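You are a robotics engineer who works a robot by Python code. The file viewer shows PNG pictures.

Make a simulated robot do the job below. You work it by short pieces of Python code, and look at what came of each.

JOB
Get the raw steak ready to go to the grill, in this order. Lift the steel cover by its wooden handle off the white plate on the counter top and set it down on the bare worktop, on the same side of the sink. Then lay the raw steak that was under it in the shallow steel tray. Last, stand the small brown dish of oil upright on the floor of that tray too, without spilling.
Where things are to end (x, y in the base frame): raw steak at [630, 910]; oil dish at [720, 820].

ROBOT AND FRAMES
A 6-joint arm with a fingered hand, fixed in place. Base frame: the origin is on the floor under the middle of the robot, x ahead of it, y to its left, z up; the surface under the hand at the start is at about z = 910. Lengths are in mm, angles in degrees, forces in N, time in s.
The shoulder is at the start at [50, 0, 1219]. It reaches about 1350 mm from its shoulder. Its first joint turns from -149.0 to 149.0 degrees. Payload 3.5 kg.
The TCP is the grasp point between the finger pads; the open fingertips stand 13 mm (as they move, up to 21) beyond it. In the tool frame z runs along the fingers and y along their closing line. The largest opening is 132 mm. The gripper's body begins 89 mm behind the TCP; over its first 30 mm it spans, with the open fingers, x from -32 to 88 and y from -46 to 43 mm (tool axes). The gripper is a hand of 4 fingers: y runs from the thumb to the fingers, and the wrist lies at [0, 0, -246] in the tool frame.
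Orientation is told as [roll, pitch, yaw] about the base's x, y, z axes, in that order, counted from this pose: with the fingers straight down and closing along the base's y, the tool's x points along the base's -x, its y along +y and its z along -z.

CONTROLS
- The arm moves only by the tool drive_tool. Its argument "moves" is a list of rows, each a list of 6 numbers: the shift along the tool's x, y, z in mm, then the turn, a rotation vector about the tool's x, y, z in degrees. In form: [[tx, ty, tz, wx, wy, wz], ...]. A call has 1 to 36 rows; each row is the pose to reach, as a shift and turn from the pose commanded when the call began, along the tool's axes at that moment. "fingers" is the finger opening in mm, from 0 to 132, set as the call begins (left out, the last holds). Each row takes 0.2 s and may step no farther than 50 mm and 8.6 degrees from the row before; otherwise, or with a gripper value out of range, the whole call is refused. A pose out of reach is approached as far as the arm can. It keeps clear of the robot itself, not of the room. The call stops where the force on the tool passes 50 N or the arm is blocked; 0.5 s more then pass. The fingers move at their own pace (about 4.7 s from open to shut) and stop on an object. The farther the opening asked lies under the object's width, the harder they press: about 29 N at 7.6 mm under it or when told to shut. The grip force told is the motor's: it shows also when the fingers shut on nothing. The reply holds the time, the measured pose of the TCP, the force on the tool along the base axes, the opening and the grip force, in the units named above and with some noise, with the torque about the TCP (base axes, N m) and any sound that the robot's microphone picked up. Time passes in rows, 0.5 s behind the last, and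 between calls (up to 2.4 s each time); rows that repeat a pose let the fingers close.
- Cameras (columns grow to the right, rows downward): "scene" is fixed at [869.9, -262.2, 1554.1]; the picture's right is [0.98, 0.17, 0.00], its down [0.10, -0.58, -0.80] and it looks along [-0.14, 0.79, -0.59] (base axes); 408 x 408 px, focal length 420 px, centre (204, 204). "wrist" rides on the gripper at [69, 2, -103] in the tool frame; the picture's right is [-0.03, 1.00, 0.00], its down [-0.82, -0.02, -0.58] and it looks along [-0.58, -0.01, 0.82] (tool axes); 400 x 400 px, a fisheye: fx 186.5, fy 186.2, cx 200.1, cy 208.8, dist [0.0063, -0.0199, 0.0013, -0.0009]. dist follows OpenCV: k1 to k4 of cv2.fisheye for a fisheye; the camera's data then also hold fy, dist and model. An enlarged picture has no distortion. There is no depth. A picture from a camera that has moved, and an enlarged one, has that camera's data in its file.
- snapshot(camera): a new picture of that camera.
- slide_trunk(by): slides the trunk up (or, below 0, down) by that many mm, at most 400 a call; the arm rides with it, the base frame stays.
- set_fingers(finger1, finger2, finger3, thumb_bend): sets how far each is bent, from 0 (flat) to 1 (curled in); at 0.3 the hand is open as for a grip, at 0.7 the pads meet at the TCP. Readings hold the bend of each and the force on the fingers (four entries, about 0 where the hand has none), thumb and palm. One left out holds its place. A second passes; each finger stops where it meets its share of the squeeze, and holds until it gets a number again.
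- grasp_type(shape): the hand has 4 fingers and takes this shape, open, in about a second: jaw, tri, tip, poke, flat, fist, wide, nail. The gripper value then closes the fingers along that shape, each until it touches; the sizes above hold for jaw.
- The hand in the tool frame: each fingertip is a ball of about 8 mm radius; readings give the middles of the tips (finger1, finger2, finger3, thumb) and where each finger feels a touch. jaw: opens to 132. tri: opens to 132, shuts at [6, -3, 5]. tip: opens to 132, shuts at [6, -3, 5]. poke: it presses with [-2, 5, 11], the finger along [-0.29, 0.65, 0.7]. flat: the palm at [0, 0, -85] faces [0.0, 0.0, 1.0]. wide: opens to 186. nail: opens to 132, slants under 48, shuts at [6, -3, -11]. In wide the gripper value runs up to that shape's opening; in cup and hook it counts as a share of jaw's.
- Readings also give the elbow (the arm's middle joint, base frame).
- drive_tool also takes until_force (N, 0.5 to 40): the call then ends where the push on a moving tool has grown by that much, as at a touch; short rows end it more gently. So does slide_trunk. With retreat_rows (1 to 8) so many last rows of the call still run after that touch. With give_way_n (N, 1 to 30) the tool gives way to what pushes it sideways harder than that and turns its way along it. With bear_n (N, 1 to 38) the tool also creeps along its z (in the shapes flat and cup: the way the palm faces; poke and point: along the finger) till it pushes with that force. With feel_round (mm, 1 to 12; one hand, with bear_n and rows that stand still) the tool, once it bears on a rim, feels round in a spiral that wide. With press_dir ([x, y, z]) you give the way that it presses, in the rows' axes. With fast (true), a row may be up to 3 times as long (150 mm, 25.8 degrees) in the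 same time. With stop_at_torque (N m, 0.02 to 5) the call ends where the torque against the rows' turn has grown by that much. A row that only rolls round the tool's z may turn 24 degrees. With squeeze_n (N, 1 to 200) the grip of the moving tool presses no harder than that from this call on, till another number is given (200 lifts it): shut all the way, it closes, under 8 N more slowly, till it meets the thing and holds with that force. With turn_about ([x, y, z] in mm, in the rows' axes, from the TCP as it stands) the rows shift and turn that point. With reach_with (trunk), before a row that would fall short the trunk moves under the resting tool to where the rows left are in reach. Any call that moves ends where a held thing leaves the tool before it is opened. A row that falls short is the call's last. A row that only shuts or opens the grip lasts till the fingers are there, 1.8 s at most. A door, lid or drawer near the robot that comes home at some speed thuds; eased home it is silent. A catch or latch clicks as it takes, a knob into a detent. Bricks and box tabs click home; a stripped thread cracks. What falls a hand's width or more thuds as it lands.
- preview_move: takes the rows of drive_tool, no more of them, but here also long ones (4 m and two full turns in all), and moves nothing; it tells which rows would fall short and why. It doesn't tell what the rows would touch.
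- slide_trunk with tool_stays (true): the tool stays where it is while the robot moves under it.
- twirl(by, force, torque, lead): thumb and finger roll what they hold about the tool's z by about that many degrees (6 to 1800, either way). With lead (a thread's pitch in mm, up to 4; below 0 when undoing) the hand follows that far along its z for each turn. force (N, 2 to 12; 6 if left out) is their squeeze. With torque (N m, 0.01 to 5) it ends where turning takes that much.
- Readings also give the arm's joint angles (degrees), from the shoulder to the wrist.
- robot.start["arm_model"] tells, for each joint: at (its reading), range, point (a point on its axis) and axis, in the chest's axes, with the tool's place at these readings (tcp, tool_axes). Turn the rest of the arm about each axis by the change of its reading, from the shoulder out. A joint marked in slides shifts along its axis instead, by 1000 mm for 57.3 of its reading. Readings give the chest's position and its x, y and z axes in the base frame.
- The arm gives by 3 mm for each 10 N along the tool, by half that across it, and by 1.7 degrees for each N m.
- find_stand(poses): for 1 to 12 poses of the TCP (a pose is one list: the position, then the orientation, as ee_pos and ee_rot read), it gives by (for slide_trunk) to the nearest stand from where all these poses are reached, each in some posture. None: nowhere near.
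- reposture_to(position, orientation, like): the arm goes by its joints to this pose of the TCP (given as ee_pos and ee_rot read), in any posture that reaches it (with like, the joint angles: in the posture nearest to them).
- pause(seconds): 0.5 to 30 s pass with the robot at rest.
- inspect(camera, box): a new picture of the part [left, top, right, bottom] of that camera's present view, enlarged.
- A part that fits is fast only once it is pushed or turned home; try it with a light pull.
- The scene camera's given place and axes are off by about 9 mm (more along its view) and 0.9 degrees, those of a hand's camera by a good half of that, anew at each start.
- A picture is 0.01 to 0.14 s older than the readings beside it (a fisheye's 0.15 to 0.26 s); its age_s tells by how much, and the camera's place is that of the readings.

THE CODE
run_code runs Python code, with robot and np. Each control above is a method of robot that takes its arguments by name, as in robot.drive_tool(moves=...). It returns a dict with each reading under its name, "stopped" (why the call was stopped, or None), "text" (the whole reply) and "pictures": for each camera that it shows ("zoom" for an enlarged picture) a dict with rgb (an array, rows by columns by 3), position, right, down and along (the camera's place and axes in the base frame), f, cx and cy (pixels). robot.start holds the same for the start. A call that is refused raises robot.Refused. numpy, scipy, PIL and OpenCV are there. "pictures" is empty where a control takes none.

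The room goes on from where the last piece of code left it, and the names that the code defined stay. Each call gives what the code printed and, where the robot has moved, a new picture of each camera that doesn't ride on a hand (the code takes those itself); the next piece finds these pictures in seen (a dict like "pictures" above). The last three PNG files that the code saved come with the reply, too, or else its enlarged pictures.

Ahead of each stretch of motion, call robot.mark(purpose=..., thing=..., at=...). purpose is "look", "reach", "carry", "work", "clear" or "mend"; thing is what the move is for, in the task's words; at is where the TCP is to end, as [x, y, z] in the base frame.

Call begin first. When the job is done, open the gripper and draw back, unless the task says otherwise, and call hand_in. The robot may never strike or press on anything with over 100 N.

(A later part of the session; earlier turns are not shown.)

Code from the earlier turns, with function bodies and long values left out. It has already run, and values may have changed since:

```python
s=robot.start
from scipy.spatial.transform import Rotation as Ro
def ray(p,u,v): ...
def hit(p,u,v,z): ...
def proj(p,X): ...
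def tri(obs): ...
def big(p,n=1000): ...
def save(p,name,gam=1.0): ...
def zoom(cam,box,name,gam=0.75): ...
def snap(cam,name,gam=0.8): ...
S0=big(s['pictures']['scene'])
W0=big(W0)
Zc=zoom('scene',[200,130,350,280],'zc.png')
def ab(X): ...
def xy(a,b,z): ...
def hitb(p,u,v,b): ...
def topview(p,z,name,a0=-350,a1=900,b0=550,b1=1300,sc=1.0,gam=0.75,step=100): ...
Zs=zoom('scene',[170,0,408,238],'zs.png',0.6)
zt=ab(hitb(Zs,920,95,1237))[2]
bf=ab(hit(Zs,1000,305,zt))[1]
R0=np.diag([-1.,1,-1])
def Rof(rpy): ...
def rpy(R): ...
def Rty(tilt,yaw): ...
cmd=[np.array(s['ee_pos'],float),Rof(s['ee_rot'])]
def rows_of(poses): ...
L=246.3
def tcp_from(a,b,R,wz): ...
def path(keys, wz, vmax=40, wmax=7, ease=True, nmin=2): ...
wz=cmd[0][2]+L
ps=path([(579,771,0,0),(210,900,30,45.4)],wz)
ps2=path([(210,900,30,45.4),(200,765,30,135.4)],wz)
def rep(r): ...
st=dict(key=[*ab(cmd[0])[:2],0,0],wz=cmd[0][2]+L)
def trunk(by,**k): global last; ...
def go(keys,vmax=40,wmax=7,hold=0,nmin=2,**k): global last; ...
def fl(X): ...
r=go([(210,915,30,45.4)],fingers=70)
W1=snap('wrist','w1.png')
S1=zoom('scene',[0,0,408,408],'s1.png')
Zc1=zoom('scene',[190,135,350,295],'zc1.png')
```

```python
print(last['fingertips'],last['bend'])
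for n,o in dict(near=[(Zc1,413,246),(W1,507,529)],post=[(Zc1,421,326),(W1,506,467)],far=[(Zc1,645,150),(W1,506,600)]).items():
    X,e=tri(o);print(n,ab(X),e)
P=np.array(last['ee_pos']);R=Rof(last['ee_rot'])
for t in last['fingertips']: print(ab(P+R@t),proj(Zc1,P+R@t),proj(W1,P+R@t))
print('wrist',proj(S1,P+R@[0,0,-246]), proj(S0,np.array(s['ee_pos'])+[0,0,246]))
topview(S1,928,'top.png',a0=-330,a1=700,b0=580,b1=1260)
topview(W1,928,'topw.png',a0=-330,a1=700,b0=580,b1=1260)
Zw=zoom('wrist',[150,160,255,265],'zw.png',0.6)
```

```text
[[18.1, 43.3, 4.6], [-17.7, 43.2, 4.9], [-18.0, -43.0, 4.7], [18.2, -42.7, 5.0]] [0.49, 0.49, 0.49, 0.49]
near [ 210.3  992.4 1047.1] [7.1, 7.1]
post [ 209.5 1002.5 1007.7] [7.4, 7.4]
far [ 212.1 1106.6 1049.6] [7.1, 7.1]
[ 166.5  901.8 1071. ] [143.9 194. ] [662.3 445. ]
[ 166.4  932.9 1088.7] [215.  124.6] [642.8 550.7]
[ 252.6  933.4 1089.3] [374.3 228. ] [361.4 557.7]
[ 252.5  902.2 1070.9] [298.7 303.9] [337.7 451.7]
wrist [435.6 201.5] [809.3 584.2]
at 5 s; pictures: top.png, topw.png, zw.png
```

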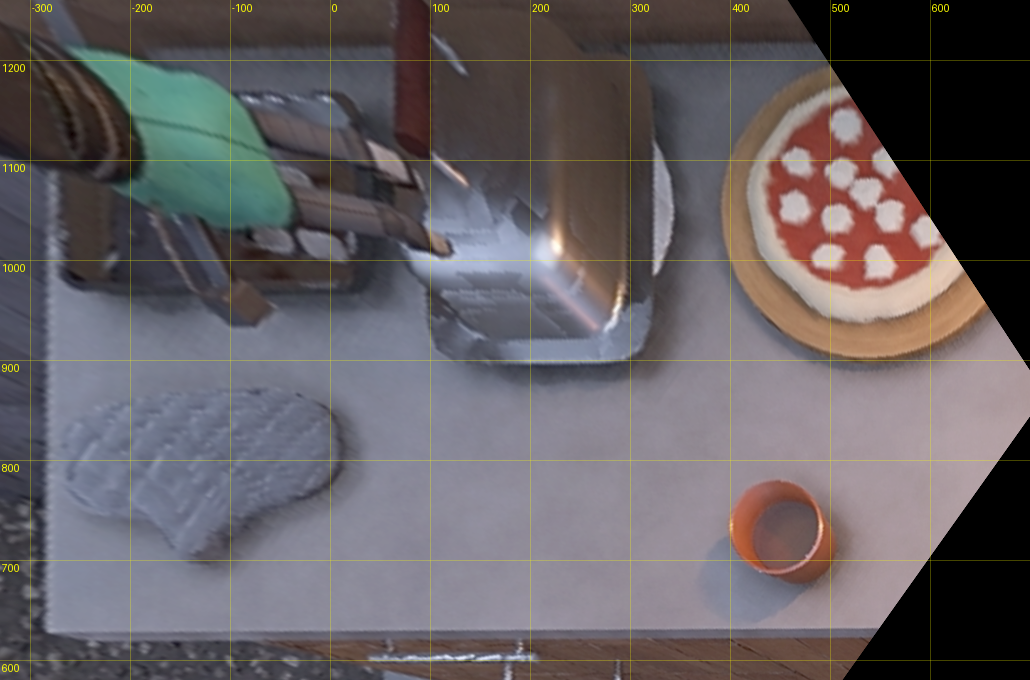

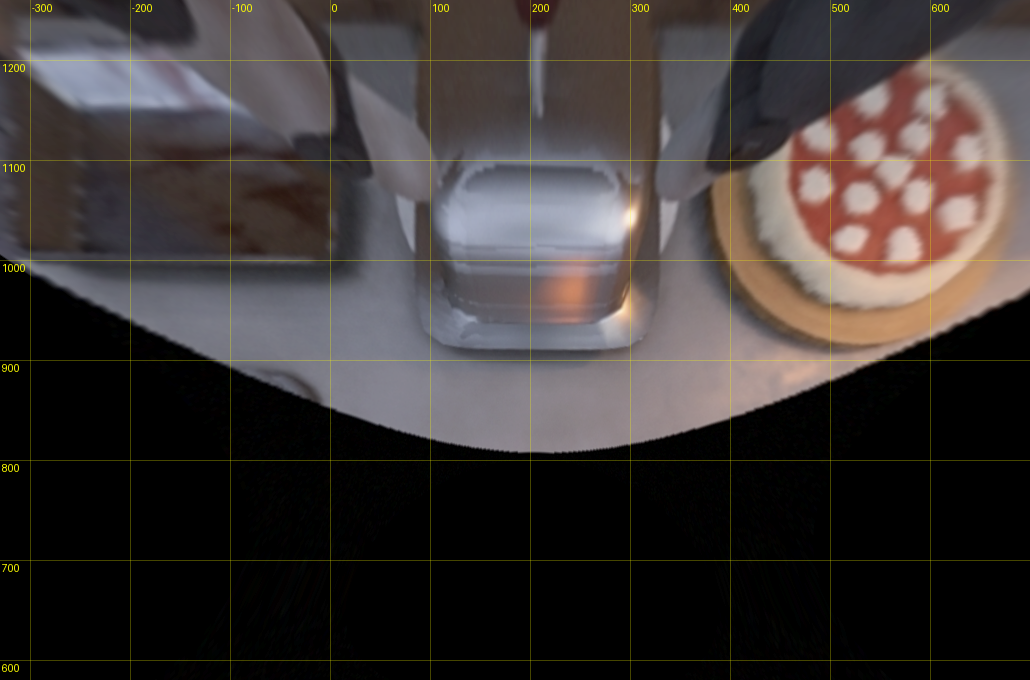

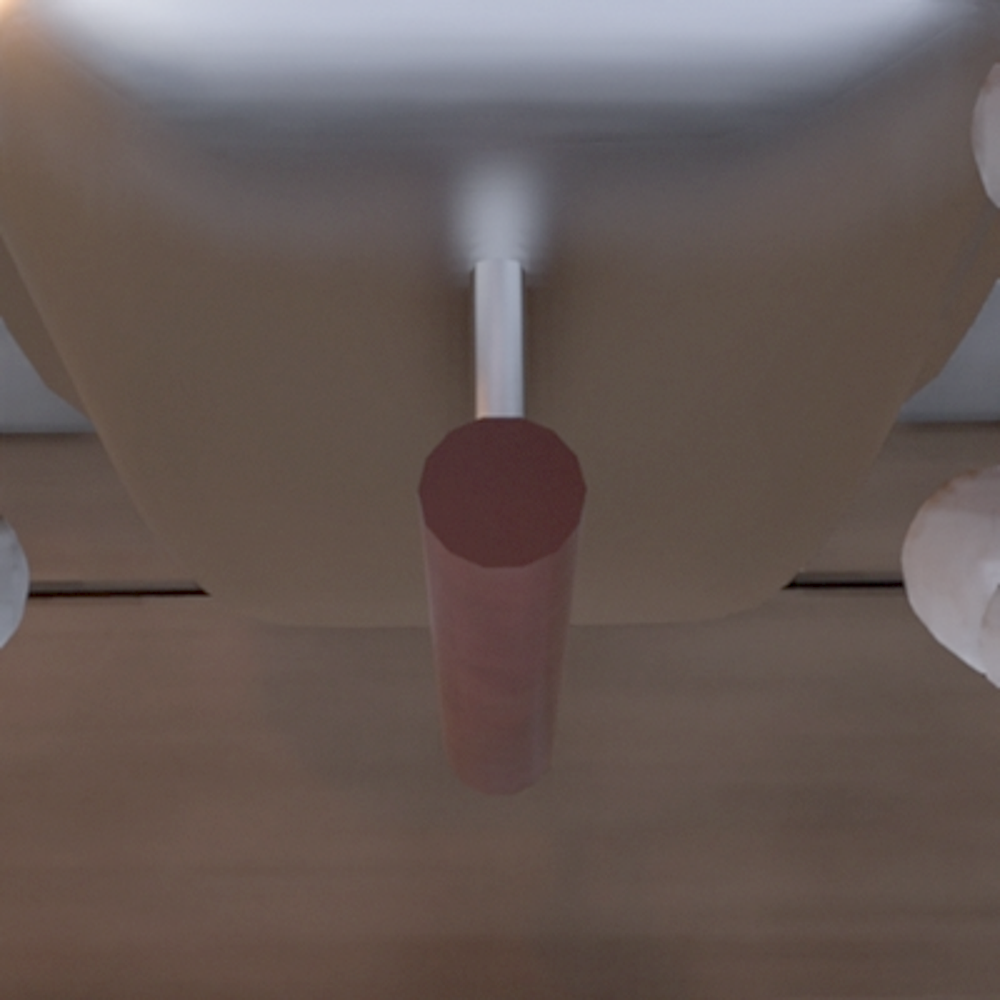

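```python
Za=zoom('scene',[145,60,265,180],'za.png')
Zp=zoom('scene',[300,225,408,333],'zp.png')
Zwp=zoom('wrist',[5,115,115,225],'zwp.png')
```

```text
at 5 s; pictures: za.png, zp.png, zwp.png
```

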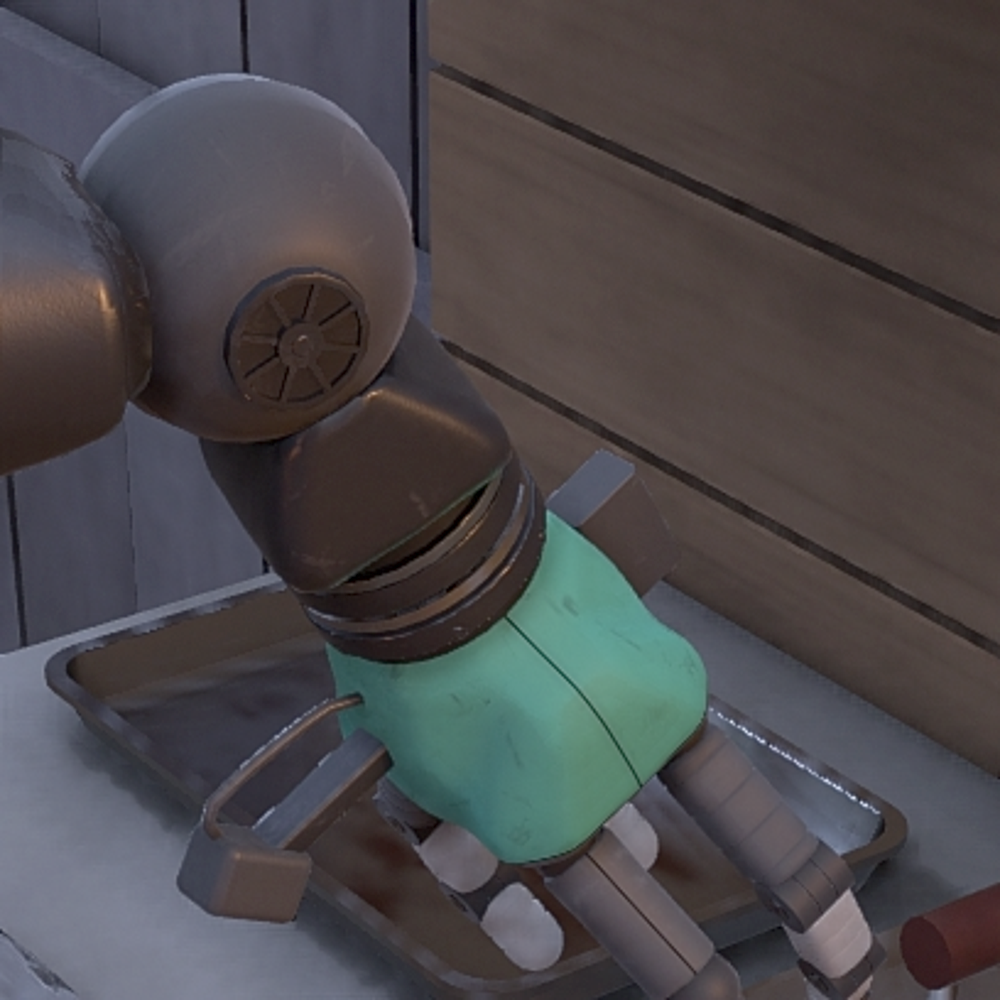

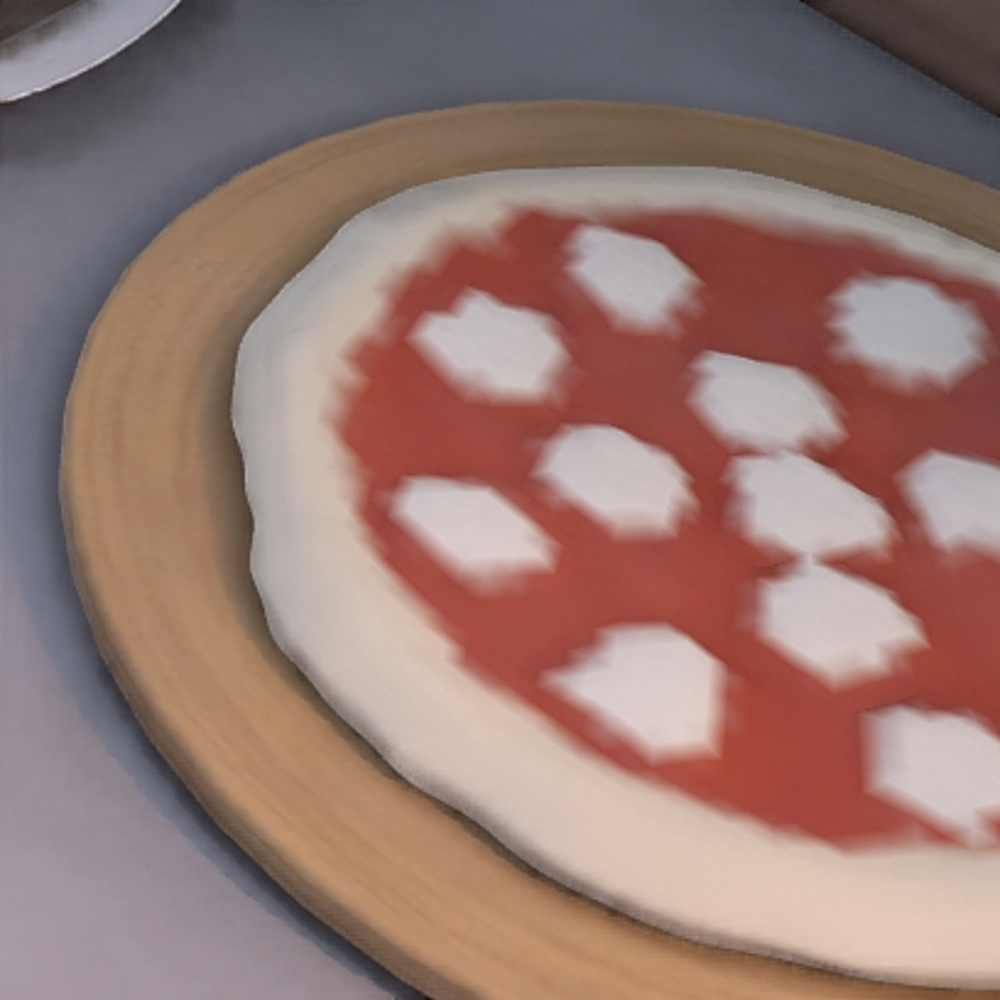

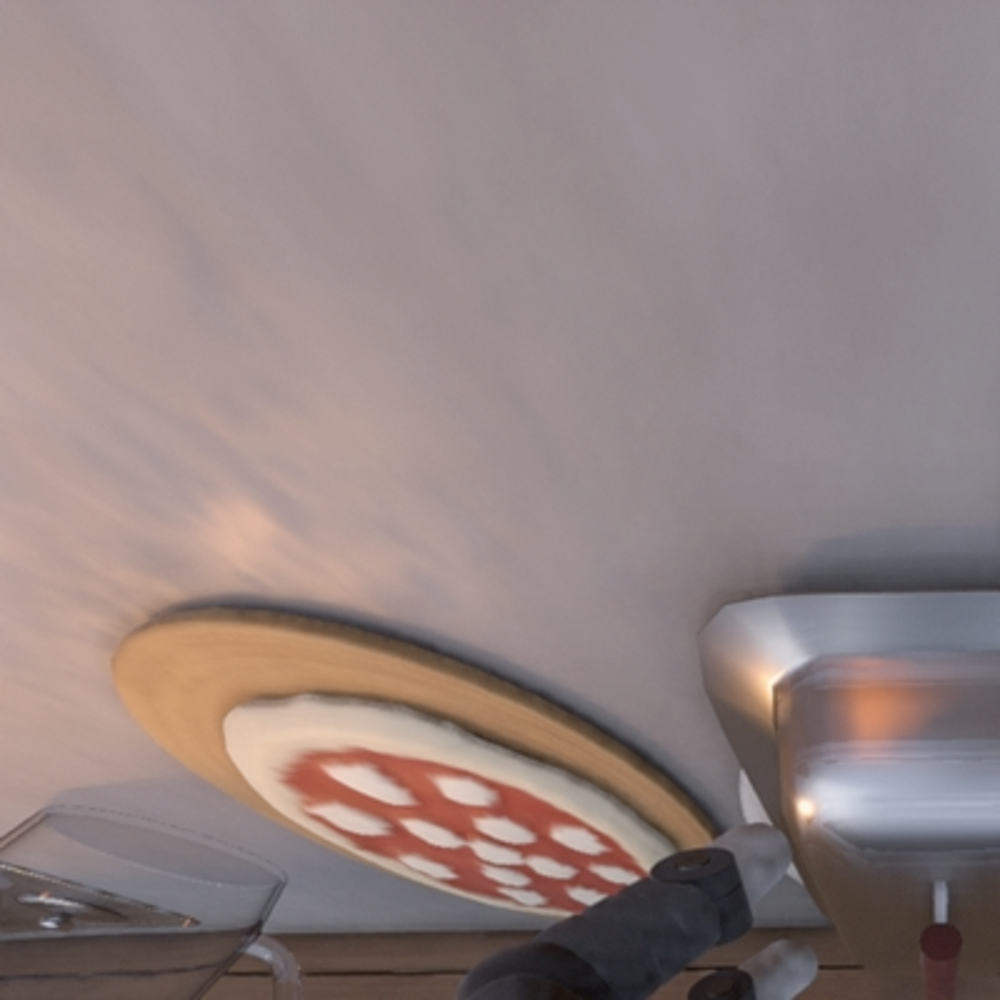

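```python
Zwf=zoom('wrist',[105,105,295,295],'zwf.png')
Zwb=zoom('wrist',[160,270,245,355],'zwb.png',0.5)
Zwt=zoom('wrist',[290,115,400,225],'zwt.png',0.6)
```

```text
at 5 s; pictures: zwf.png, zwb.png, zwt.png
```

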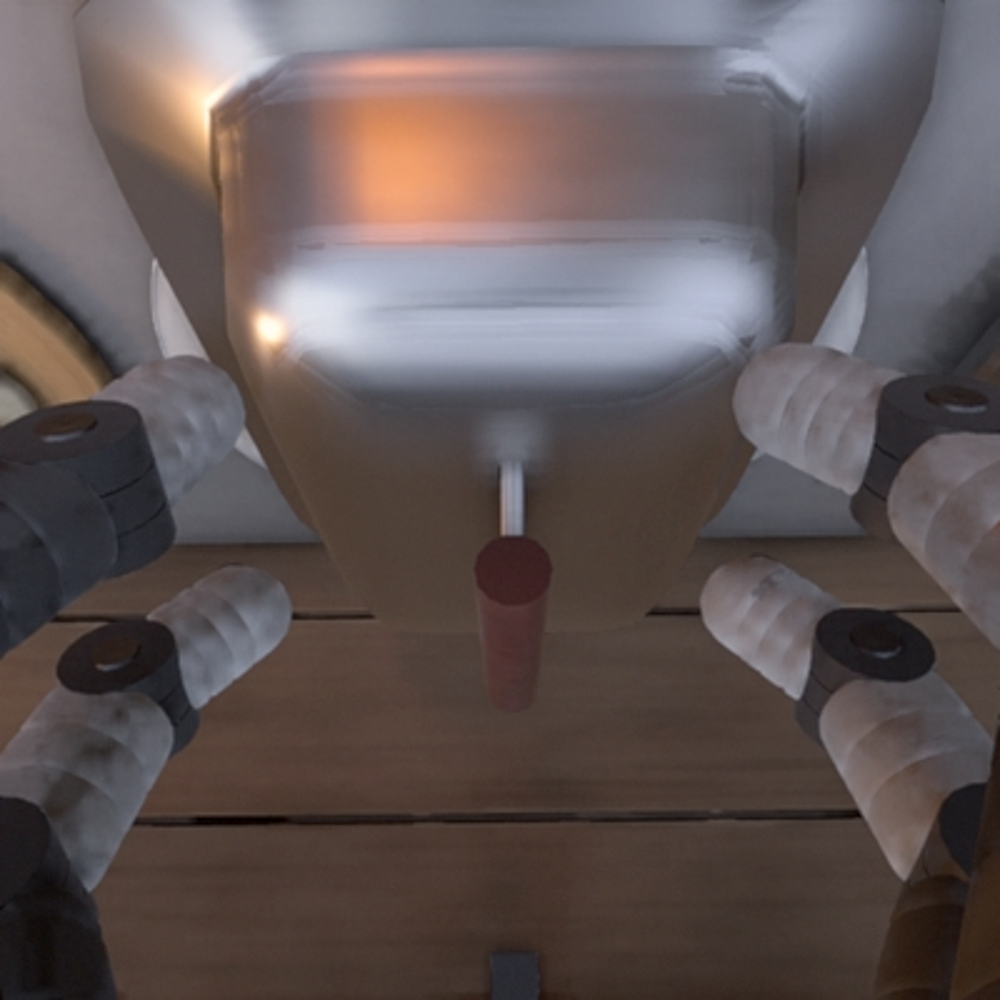

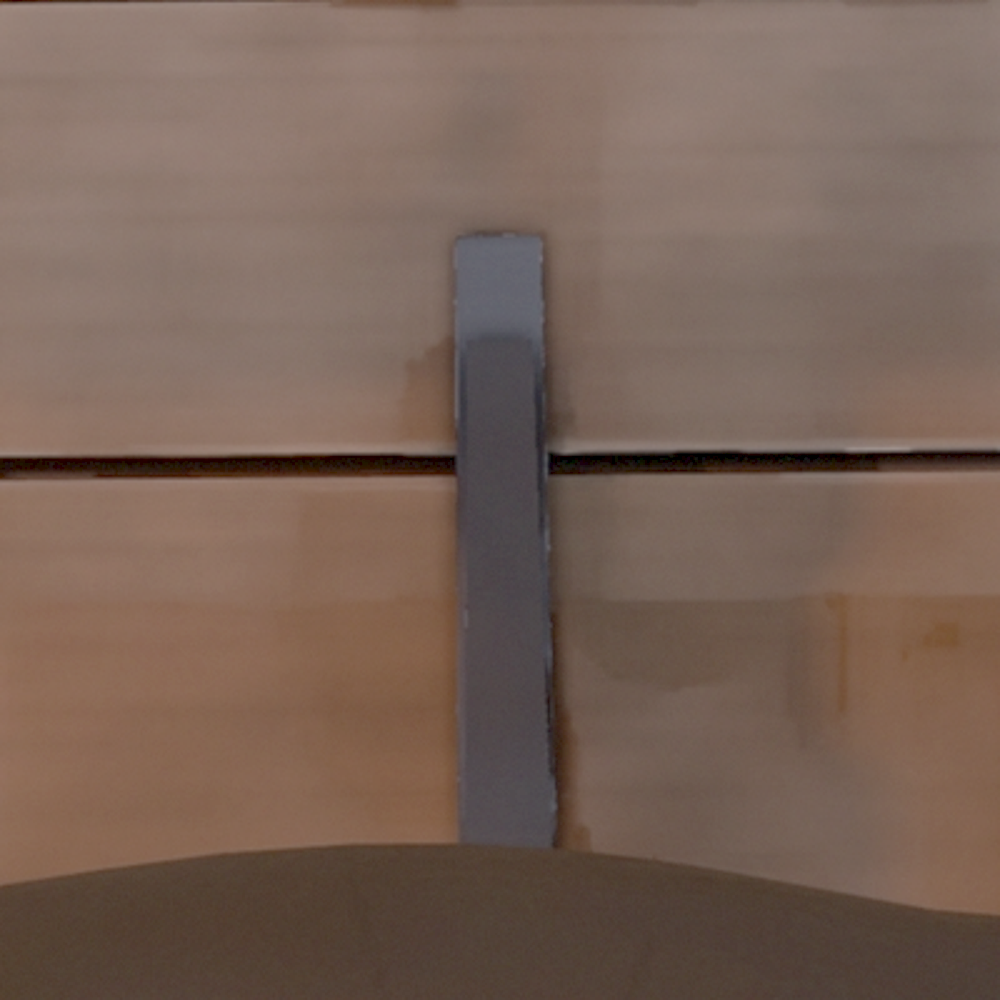

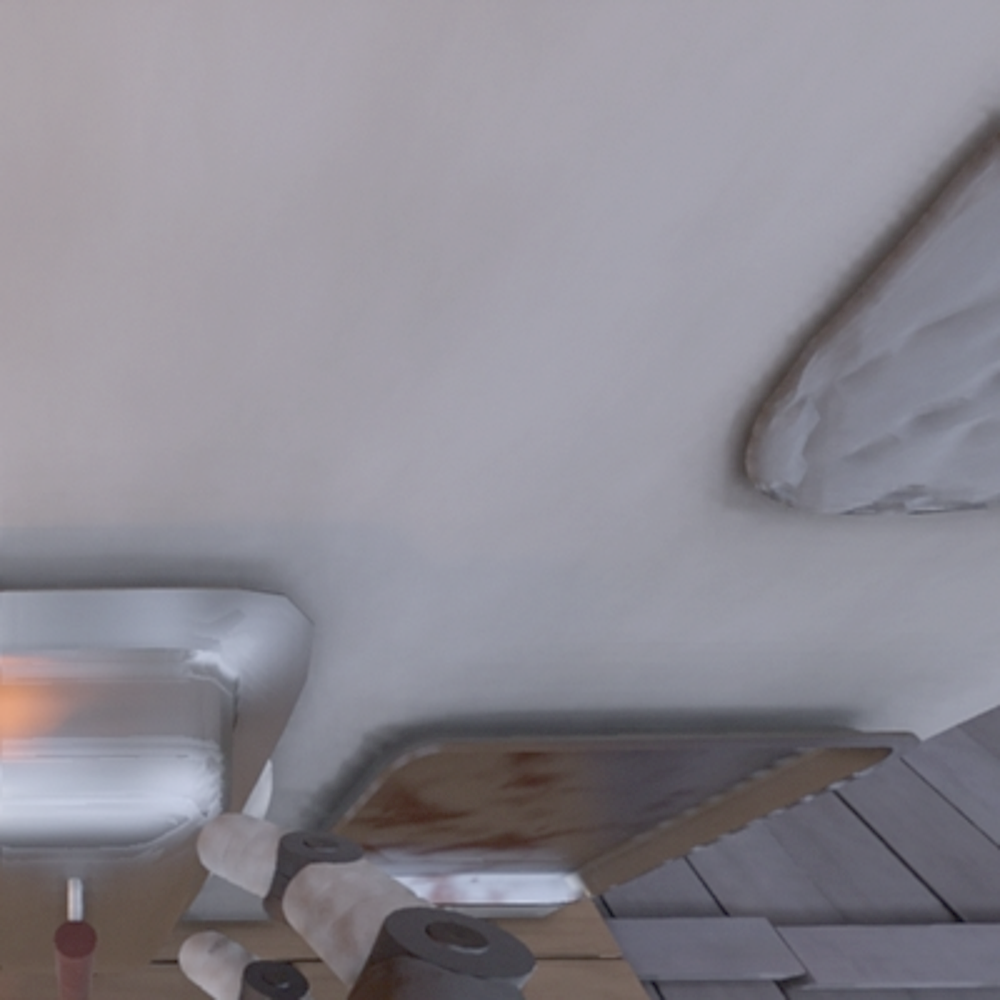

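```python
from scipy.optimize import least_squares
P1=np.array(last['ee_pos']);R1=Rof(last['ee_rot']); T1=np.array(last['fingertips'])
P0=np.array(s['ee_pos']);Rs0=Rof(s['ee_rot']); T0=np.array(s['fingertips'])
Bw=lambda p:np.c_[p['right'],p['down'],p['along']]
for p in (W1,Zw,Zwp,Zwf,Zwb,Zwt): p['R']=R1
W0['R']=Rs0
def fix(p,x=None):
    x=CAL if x is None else x
    q=dict(p)
    if 'R' in p: dp=p['R']@x[6:9]; Q=Ro.from_rotvec(p['R']@x[9:12],degrees=True).as_matrix()
    else: dp=x[0:3]; Q=Ro.from_rotvec(x[3:6],degrees=True).as_matrix()
    q['position']=p['position']+dp
    for k in('right','down','along'): q[k]=Q@p[k]
    return q
known=[(Za,238,258,P1+R1@[0,0,-246],1.2),(Zc,838,766,np.array([954.3,143.3,1219.3]),1.5),(Za,531,937,P1+R1@T1[0],1.2),(Za,628,843,P1+R1@T1[1],1.5)]
for (u,v),t in zip([(789,399),(747,606),(245,611),(188,411)],T1): known.append((Zwf,u,v,P1+R1@t,.8))
for (u,v),t in zip([(767,437),(736,545),(261,554),(224,448)],T0): known.append((W0,u,v,np.array([954.3,143.3,973.2])+Rs0@t,1.2))
common=dict(near=[(Zc,373,295),(Zw,502,492)],post=[(Zc,382,381),(Zw,498,268)],fartop=[(Zc,617,168),(Zw,502,794)],br=[(Zs,706,449),(Zwb,498,236)],
 m1=[(Zp,645,688),(Zwp,466,789)],m2=[(Zp,470,528),(Zwp,578,839)],m3=[(Zp,835,622),(Zwp,504,829)],m4=[(Zp,905,328),(Zwp,523,897)],
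 f1=[(Zc1,410,711),(Zwp,699,634)],f2=[(Zc1,357,696),(Zwp,724,605)],f3=[(Zc1,70,428),(Zwt,314,625)],f4=[(Zc1,72,459),(Zwt,286,596)])
def calib():
    names=list(common)
    def res(x):
        r=list(x[0:3]/6)+list(x[3:6]/.6)+list(x[6:9]/3)+list(x[9:12]/.4)
        for p,u,v,X,sg in known:
            q=fix(p,x); r+=list(np.cross(X-q['position'],ray(q,u,v))/sg)
        for i,n in enumerate(names):
            for p,u,v in common[n]:
                q=fix(p,x); r+=list(np.cross(x[12+3*i:15+3*i]-q['position'],ray(q,u,v))/1.0)
        return np.array(r)
    x0=np.r_[np.zeros(12),np.concatenate([tri(common[n])[0] for n in names])]
    o=least_squares(res,x0,loss='soft_l1',f_scale=2); x=o.x
    print('cal',np.round(x[:12],2).tolist())
    print([round(float(np.linalg.norm(np.cross(X-fix(p,x)['position'],ray(fix(p,x),u,v)))),1) for p,u,v,X,sg in known])
    for n in names:
        X,e=tri([(fix(p,x),u,v) for p,u,v in common[n]]);print(n,ab(X),e)
    return x[:12]
CAL=calib()
for n,(u,v) in dict(c1=(97,420),c2=(505,294),e1=(290,678),e2=(530,998),wall=(1000,597),wall2=(830,483)).items(): print(n,ab(hit(fix(S0),u,v,910)))
for u,v in [(405,25),(240,208),(130,430)]: print('W0 edge',ab(hit(fix(W0),u,v,910)))
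for u,v in [(50,434),(950,422)]: print('W1 wall',ab(hit(fix(Zw),u,v,910)))
q=fix(Zs)
for u,v in [(520,0),(920,95)]: print('back',ab(hitb(q,u,v,1245)))
zt=ab(hitb(q,920,95,1245))[2]
for u,v in [(0,8),(1000,305)]: print('front top',ab(hit(q,u,v,zt)))
bf=ab(hit(q,1000,305,zt))[1]
print('front bottom',ab(hitb(q,1000,365,bf)),ab(hitb(q,100,72,bf)))
print('ball r',182/Za['f']*((P1+R1@[0,0,-246]-Za['position'])@Za['along']),'handle d',166/Zw['f']*np.linalg.norm(tri([(fix(p),u,v) for p,u,v in common['near']])[0]-fix(Zw)['position']))
# finger joints in the tool frame
q=fix(Zwf)
for u,v,x in [(958,398,28),(877,640,-8),(68,427,28),(117,652,-8)]:
    o=R1.T@(q['position']-P1); d=R1.T@ray(q,u,v); print(o+d*(x-o[0])/d[0])
q=fix(W1); o=R1.T@(q['position']-P1); d=R1.T@ray(q,838,525); print(o+d*(29-o[0])/d[0])
```

```text
cal [2.68, 1.37, 4.41, 0.64, -0.06, -0.31, -4.34, 2.05, 3.8, 0.09, 0.11, 0.2]
[1.8, 1.0, 1.0, 0.9, 0.7, 0.9, 1.1, 1.1, 0.2, 2.1, 1.9, 1.5]
near [ 206.  1006.8 1049.3] [0.3, 0.3]
post [ 205.9 1015.1 1010.5] [0.3, 0.3]
fartop [ 206.7 1122.5 1061.3] [0.4, 0.4]
br [ 209.1 1259.9 1152.5] [0.1, 0.1]
m1 [ 535.4 1034.6  912.1] [2.0, 2.0]
m2 [ 478.3 1057.5  919.2] [18.2, 18.2]
m3 [ 549.3 1080.1  913.4] [0.4, 0.4]
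m4 [ 531.3 1103.5  968.3] [5.8, 5.8]
f1 [309.1 925.4 936.8] [0.6, 0.6]
f2 [292.8 914.4 937.6] [0.9, 0.9]
f3 [ 98.1 928.6 935.4] [0.1, 0.1]
f4 [115.3 917.2 934.9] [0.3, 0.3]
c1 [-340.7  654.8  910. ]
c2 [-346.9 1267.1  910. ]
e1 [184.  651.1 910. ]
e2 [532.4 648.9 910. ]
wall [ 481.4 1250.2  910. ]
wall2 [ 261.1 1269.5  910. ]
W0 edge [488.7 646.8 910. ]
W0 edge [577.6 645.5 910. ]
W0 edge [695.9 641.7 910. ]
W1 wall [ 345.  1272.6  910. ]
W1 wall [  66.9 1276.6  910. ]
back [  36.6 1245.  1367.5]
back [ 298.6 1245.  1363.9]
front top [-129.8 1000.2 1363.9]
front top [ 495.7 1003.5 1363.9]
front bottom [ 501.7 1003.5 1345. ] [ -35.1 1003.5 1345.8]
ball r 37.13151320229398 handle d 21.426934452942437
[ 28.   54.1 -16.5]
[ -8.   53.9 -16.4]
[ 28.  -46.1 -17.9]
[ -8.  -52.8 -15.5]
[ 29.   56.2 -49.6]
at 5 s; pictures: none, as the robot has not moved
```

```python
A=[(645,688),(470,528),(615,480),(835,622),(808,503),(765,402),(905,328),(492,347),(632,277)]
B=[(466,789),(578,839),(549,866),(504,829),(496,853),(506,876),(523,897),(368,783),(348,819),(434,832),(428,865)]
for u,v in A: print('S',(u,v),ab(hit(fix(Zp),u,v,932)))
for u,v in B: print('W',(u,v),ab(hit(fix(Zwp),u,v,932)))
for k in ['m1','m2','m3','m4']: common.pop(k)
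for i,(u,v) in enumerate(A):
    d=[np.linalg.norm(hit(fix(Zp),u,v,935)-hit(fix(Zwp),*b,935)) for b in B]
    if min(d)<15: common['m%d'%i]=[(Zp,u,v),(Zwp,*B[int(np.argmin(d))])]
CAL=calib()
for n,(u,v) in dict(c1=(97,420),c2=(505,294),e1=(290,678),e2=(530,998),wall=(1000,597),wall2=(830,483)).items(): print(n,ab(hit(fix(S0),u,v,910)))
for u,v in [(405,25),(240,208),(130,430)]: print('W0 edge',ab(hit(fix(W0),u,v,910)))
for u,v in [(50,434),(950,422)]: print('W1 wall',ab(hit(fix(Zw),u,v,910)))
```

```text
S (645, 688) [ 544.3 1013.2  932. ]
S (470, 528) [ 493.4 1020.5  932. ]
S (615, 480) [ 502.8 1058.6  932. ]
S (835, 622) [ 556.5 1061.8  932. ]
S (808, 503) [ 532.  1087.5  932. ]
S (765, 402) [ 507.3 1107.   932. ]
S (905, 328) [ 511.4 1154.5  932. ]
S (492, 347) [ 459.5 1071.   932. ]
S (632, 277) [ 463.5 1117.4  932. ]
W (466, 789) [ 508.  1017.2  932. ]
W (578, 839) [ 476.4 1070.4  932. ]
W (549, 866) [ 527.  1104.6  932. ]
W (504, 829) [ 520.3 1057.   932. ]
W (496, 853) [ 553.1 1085.4  932. ]
W (506, 876) [ 575.3 1118.   932. ]
W (523, 897) [ 592.1 1153.5  932. ]
W (368, 783) [ 563.4 1010.1  932. ]
W (348, 819) [ 617.4 1042.6  932. ]
W (434, 832) [ 573.6 1058.6  932. ]
W (428, 865) [ 622.8 1099.5  932. ]
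cal [1.89, -0.77, 5.77, 0.63, 0.1, -0.47, -4.55, 1.73, 3.97, 0.12, 0.17, -0.06]
[0.9, 0.4, 1.3, 1.1, 0.9, 0.7, 1.1, 0.9, 0.6, 1.9, 2.1, 1.5]
near [ 205.9 1007.1 1049. ] [0.3, 0.3]
post [ 205.9 1015.3 1010.2] [0.4, 0.4]
fartop [ 206.2 1123.9 1060.4] [0.2, 0.2]
br [ 208.1 1263.  1151.5] [0.6, 0.6]
f1 [309.2 925.1 936.9] [0.1, 0.1]
f2 [292.9 914.  937.7] [0.3, 0.3]
f3 [ 99.8 926.9 937.4] [0.1, 0.1]
f4 [116.7 915.7 936.6] [0.2, 0.2]
m0 [ 549.1 1003.1  940.8] [0.2, 0.2]
m1 [ 498.2 1011.5  939.3] [0.1, 0.1]
m2 [ 508.1 1048.4  940.3] [0.2, 0.2]
m3 [ 561.  1051.5  939.7] [0.1, 0.1]
m4 [ 537.8 1074.8  941.6] [0.2, 0.2]
m5 [ 513.5 1094.   941.3] [0.5, 0.5]
m7 [ 465.4 1060.7  940.5] [0.2, 0.2]
c1 [-345.5  655.7  910. ]
c2 [-347.6 1269.   910. ]
e1 [182.5 650.1 910. ]
e2 [532.2 646.7 910. ]
wall [ 483.5 1247.8  910. ]
wall2 [ 262.9 1268.2  910. ]
W0 edge [489.4 646.4 910. ]
W0 edge [578.3 645.5 910. ]
W0 edge [696.5 642.2 910. ]
W1 wall [ 344.1 1272.8  910. ]
W1 wall [  66.6 1274.3  910. ]
at 5 s; pictures: none, as the robot has not moved
```

```python
def wz_(box,name,gam=0.7):
    p=zoom('wrist',box,name,gam); p['R']=Rof(last['ee_rot']); return p
def ws_(name,gam=0.75):
    p=snap('wrist',name,gam); p['R']=Rof(last['ee_rot']); return p
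robot.mark(purpose='reach',thing='wooden handle of the steel cover',at=fl(xy(206,1065,1045)))
go([(206,1065,25,45.4)],fingers=52,vmax=35)
trunk(1268.2-st['wz'])
W2=ws_('w2.png'); Zc2=zoom('scene',[235,115,325,205],'zc2.png',0.6)
P=np.array(last['ee_pos']);R=Rof(last['ee_rot'])
for t in last['fingertips']: print(ab(P+R@t),proj(fix(Zc2),P+R@t),proj(fix(W2),P+R@t))
print(proj(fix(W2),xy(205.9,1007.1,1049)),proj(fix(W2),xy(206.2,1123.9,1060.4)))
```

```text
t 6.2 stop None ab [ 203.5 1066.4 1073.5] rot [-0.1, -25.0, 45.8] F [0.2, 0.4, -0.3] T [0.02, 0.01, 0.0] open 50.3 ff 0.0 [0.1, 0.0, 0.0, 0.0, 0.0, 0.0] chest 1296.8 j [-35.2, 0.0, 12.4, 14.1, 4.7, -65.4, -101.5]
t 7.2 stop None ab [ 202.8 1066.6 1045.5] rot [-0.1, -25.1, 45.7] F [0.2, -0.3, 0.1] T [-0.01, -0.01, 0.0] open 50.3 ff 0.0 [0.1, 0.0, 0.1, 0.1, 0.0, 0.0] chest 1267.4 j [-35.2, 0.0, 12.4, 14.0, 4.8, -65.3, -101.6]
[ 169.9 1051.5 1033.3] [270.  585.3] [624.6 422.3]
[ 169.  1085.2 1048.5] [386.6 478.2] [611.8 540.6]
[ 236.7 1085.1 1049.5] [607.4 602.8] [378.  546.7]
[ 236.8 1052.9 1032.4] [488.9 719.5] [356.9 428.8]
[458.9 306.1] [488.3 623.2]
at 7 s; pictures: scene, w2.png, zc2.png
```

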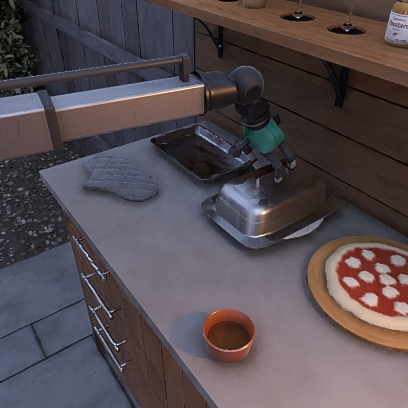

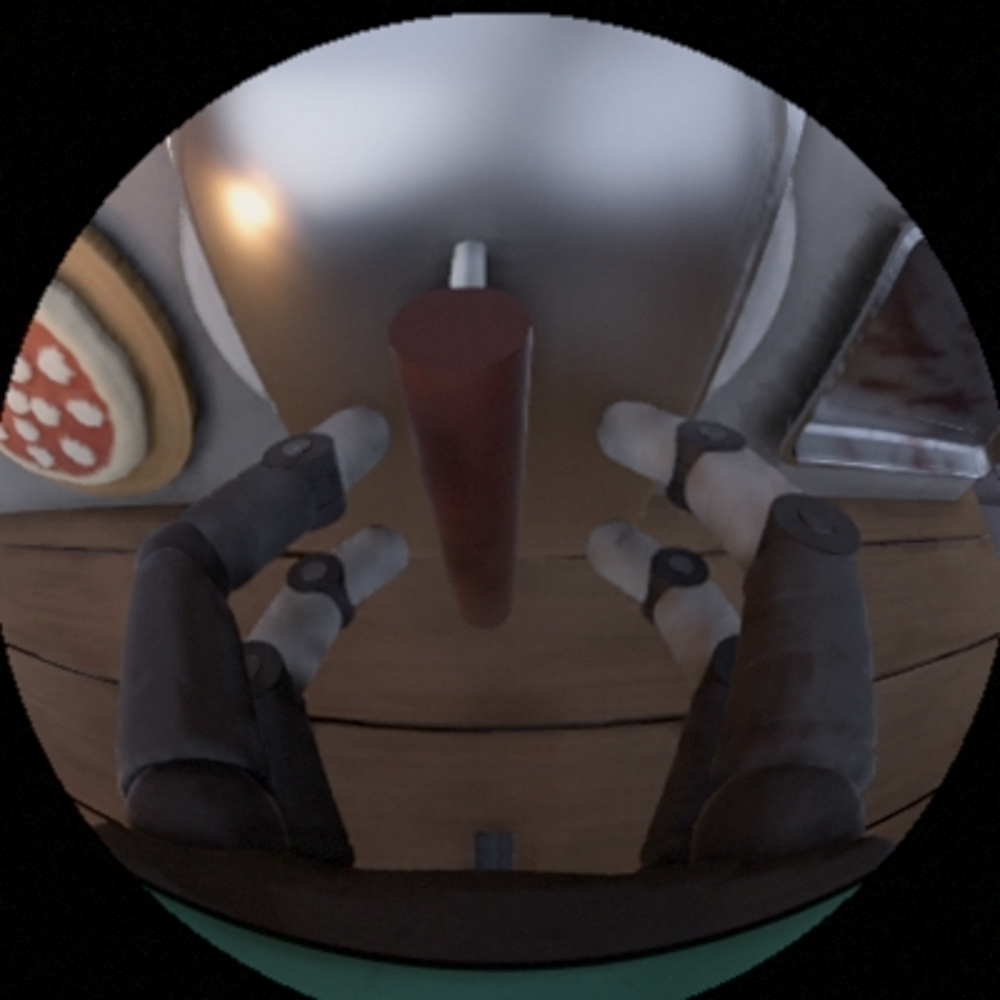

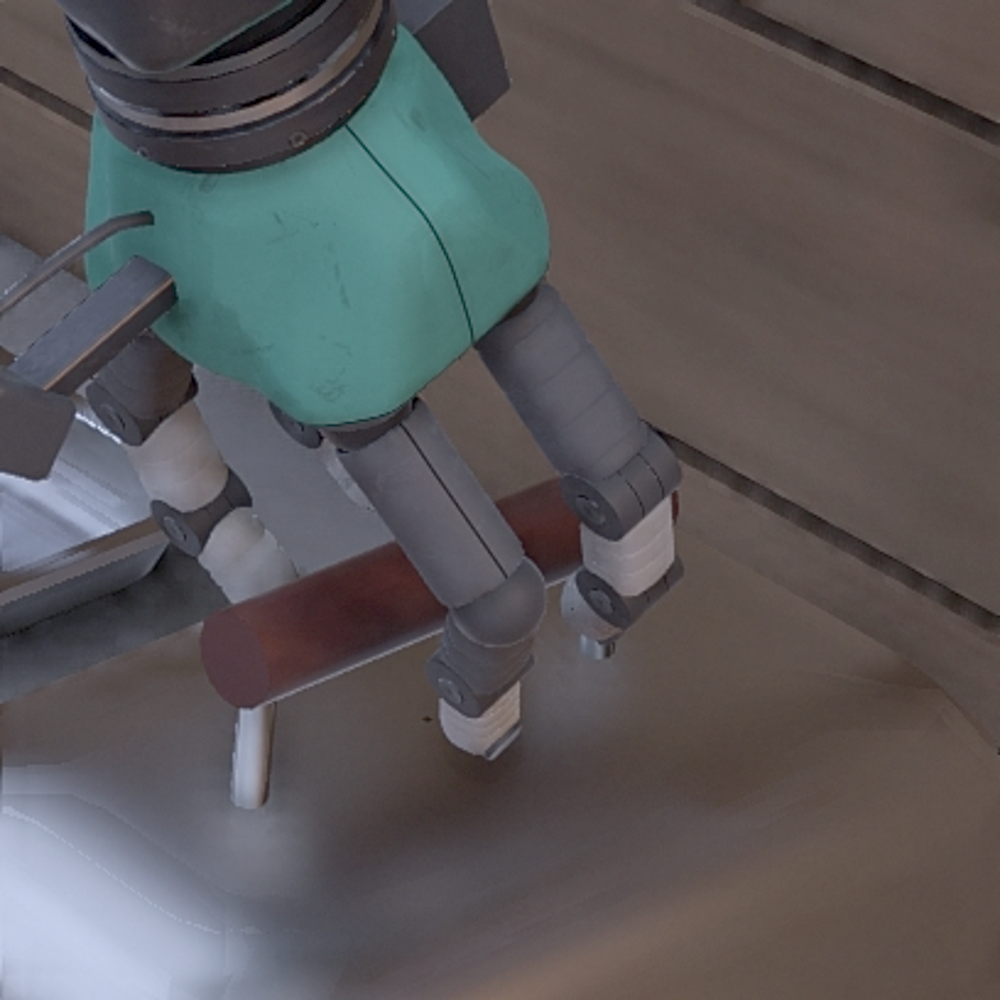

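```python
r=go([(209,1065,25,45.4)],fingers=0,hold=7)
print(r['text'])
W3=ws_('w3.png'); Zc3=zoom('scene',[190,115,350,275],'zc3.png',0.65)
```

```text
t 10.1 stop None ab [ 205.6 1066.5 1046.2] rot [-0.1, -25.8, 45.8] F [0.7, 1.2, 0.4] T [0.3, -0.3, 0.04] open 10.2 ff 29.0 [22.8, 30.1, 28.0, 0.0, 22.6, 0.1] chest 1267.4 j [-34.9, 0.0, 12.4, 14.0, 5.1, -64.7, -101.9]
clock: 10.1
ee_pos: [895.2, 615.0, 1046.2]
ee_rot: [-0.1, -25.8, 45.8]
wrist_force: [0.7, 1.2, 0.4]
mean force: [0.32, 0.1, 0.0]
ft_torque: [0.3, -0.3, 0.04]
opening: 10.2
finger_force: 29.0
shape: jaw
bend: [0.72, 0.67, 0.66, 0.69]
finger forces: [22.8, 30.1, 28.0, 0.0, 22.6, 0.1]
fingertips: [[18.2, 3.9, 3.1], [-17.9, 14.4, 3.8], [-18.8, -15.9, 3.3], [18.8, -5.7, 2.9]]
touch: [[16.5, 4.8, -2.7], [-17.5, 10.3, 4.1], [-19.4, -11.5, 3.9], [18.2, -6.1, -5.4]]
joint angles: [-34.9, 0.0, 12.4, 14.0, 5.1, -64.7, -101.9]
elbow: [740.4, 480.1, 1268.2]
joints allow a turn about the tool's z of: [270.0, -70.0]
trunk travel left (down, up): [-933.0, 37.0]
chest position: [-0.5, 0.6, 1267.4]
chest axes: [[1.0, 0.0, -0.0002], [0.0, 1.0, -0.0002], [0.0002, 0.0002, 1.0]]
at 10 s; pictures: scene, w3.png, zc3.png
```

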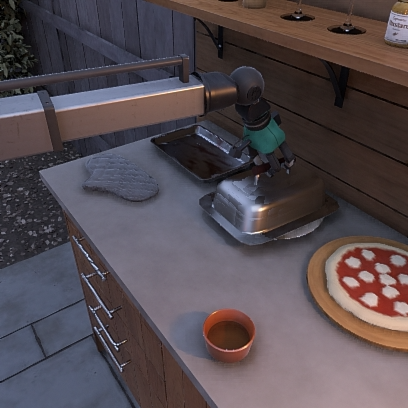

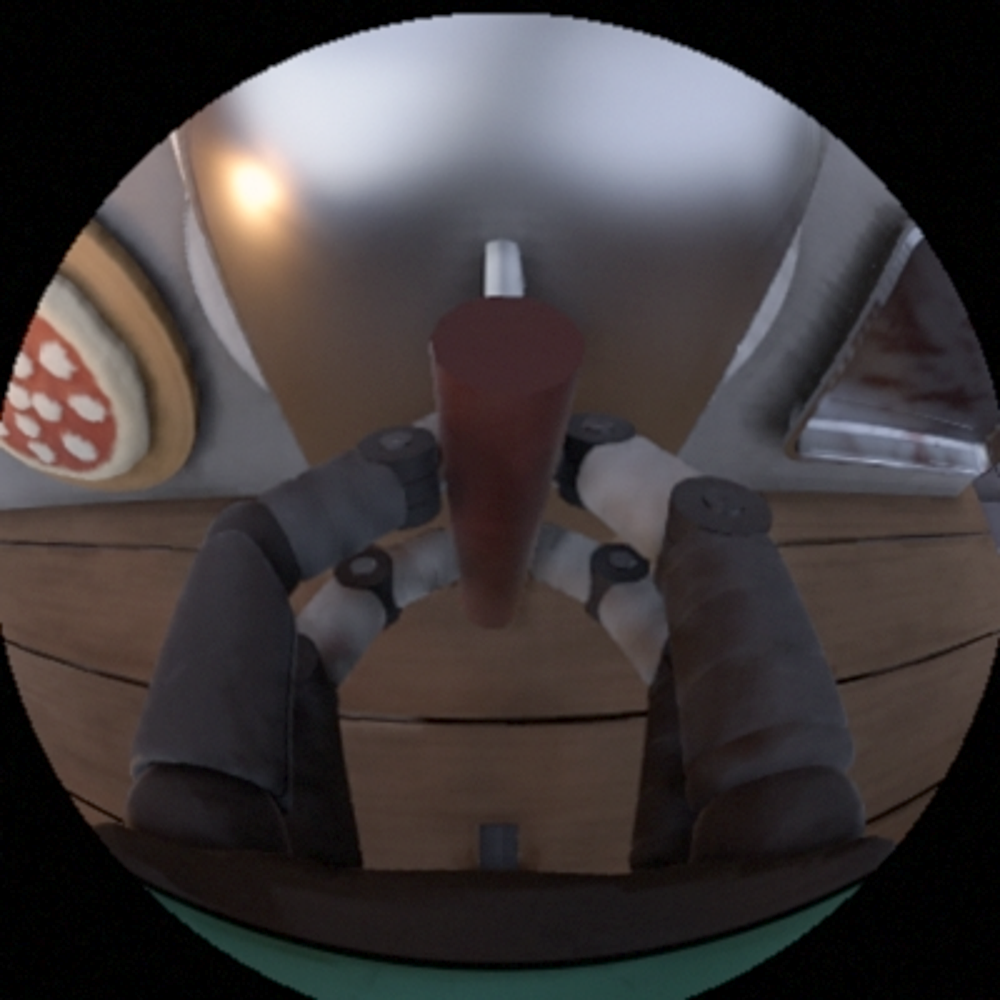

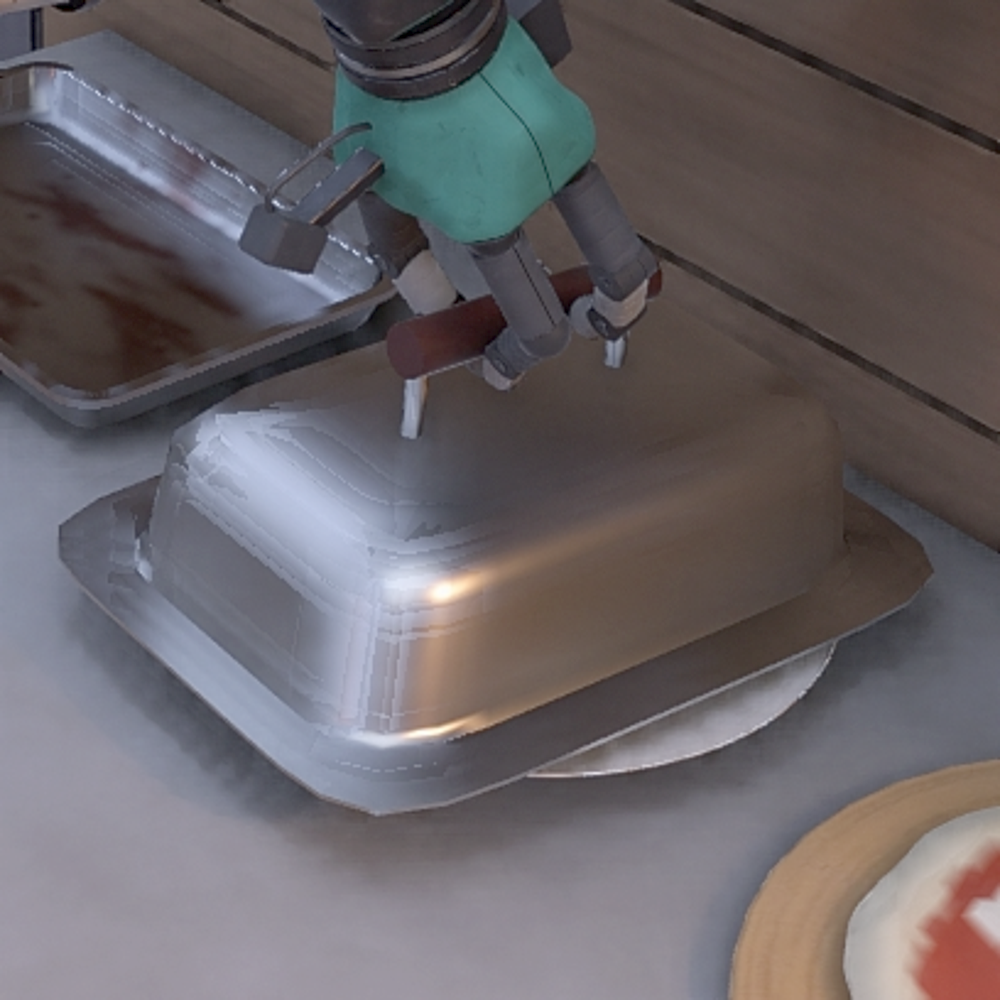

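```python
robot.mark(purpose='carry',thing='steel cover',at=fl(xy(195,785,1020)))
r=trunk(36); print(r['fingertips'])
W4=ws_('w4.png'); Zc4=zoom('scene',[185,105,355,275],'zc4.png',0.65)
S4=zoom('scene',[130,0,408,278],'s4.png',0.65)
```

```text
t 11.2 stop None ab [ 206.6 1067.  1081.5] rot [-0.1, -25.1, 45.7] F [0.6, 0.3, -4.9] T [0.01, 0.0, 0.0] open 10.1 ff 28.9 [0.0, 28.7, 27.4, 0.1, 0.0, 0.1] chest 1305.4 j [-35.0, 0.0, 12.4, 14.0, 4.8, -65.3, -101.8]
[[17.7, 3.4, 3.2], [-17.9, 14.4, 3.8], [-18.0, -17.3, 2.5], [18.8, -5.7, 2.9]]
at 11 s; pictures: scene, w4.png, zc4.png, s4.png
```

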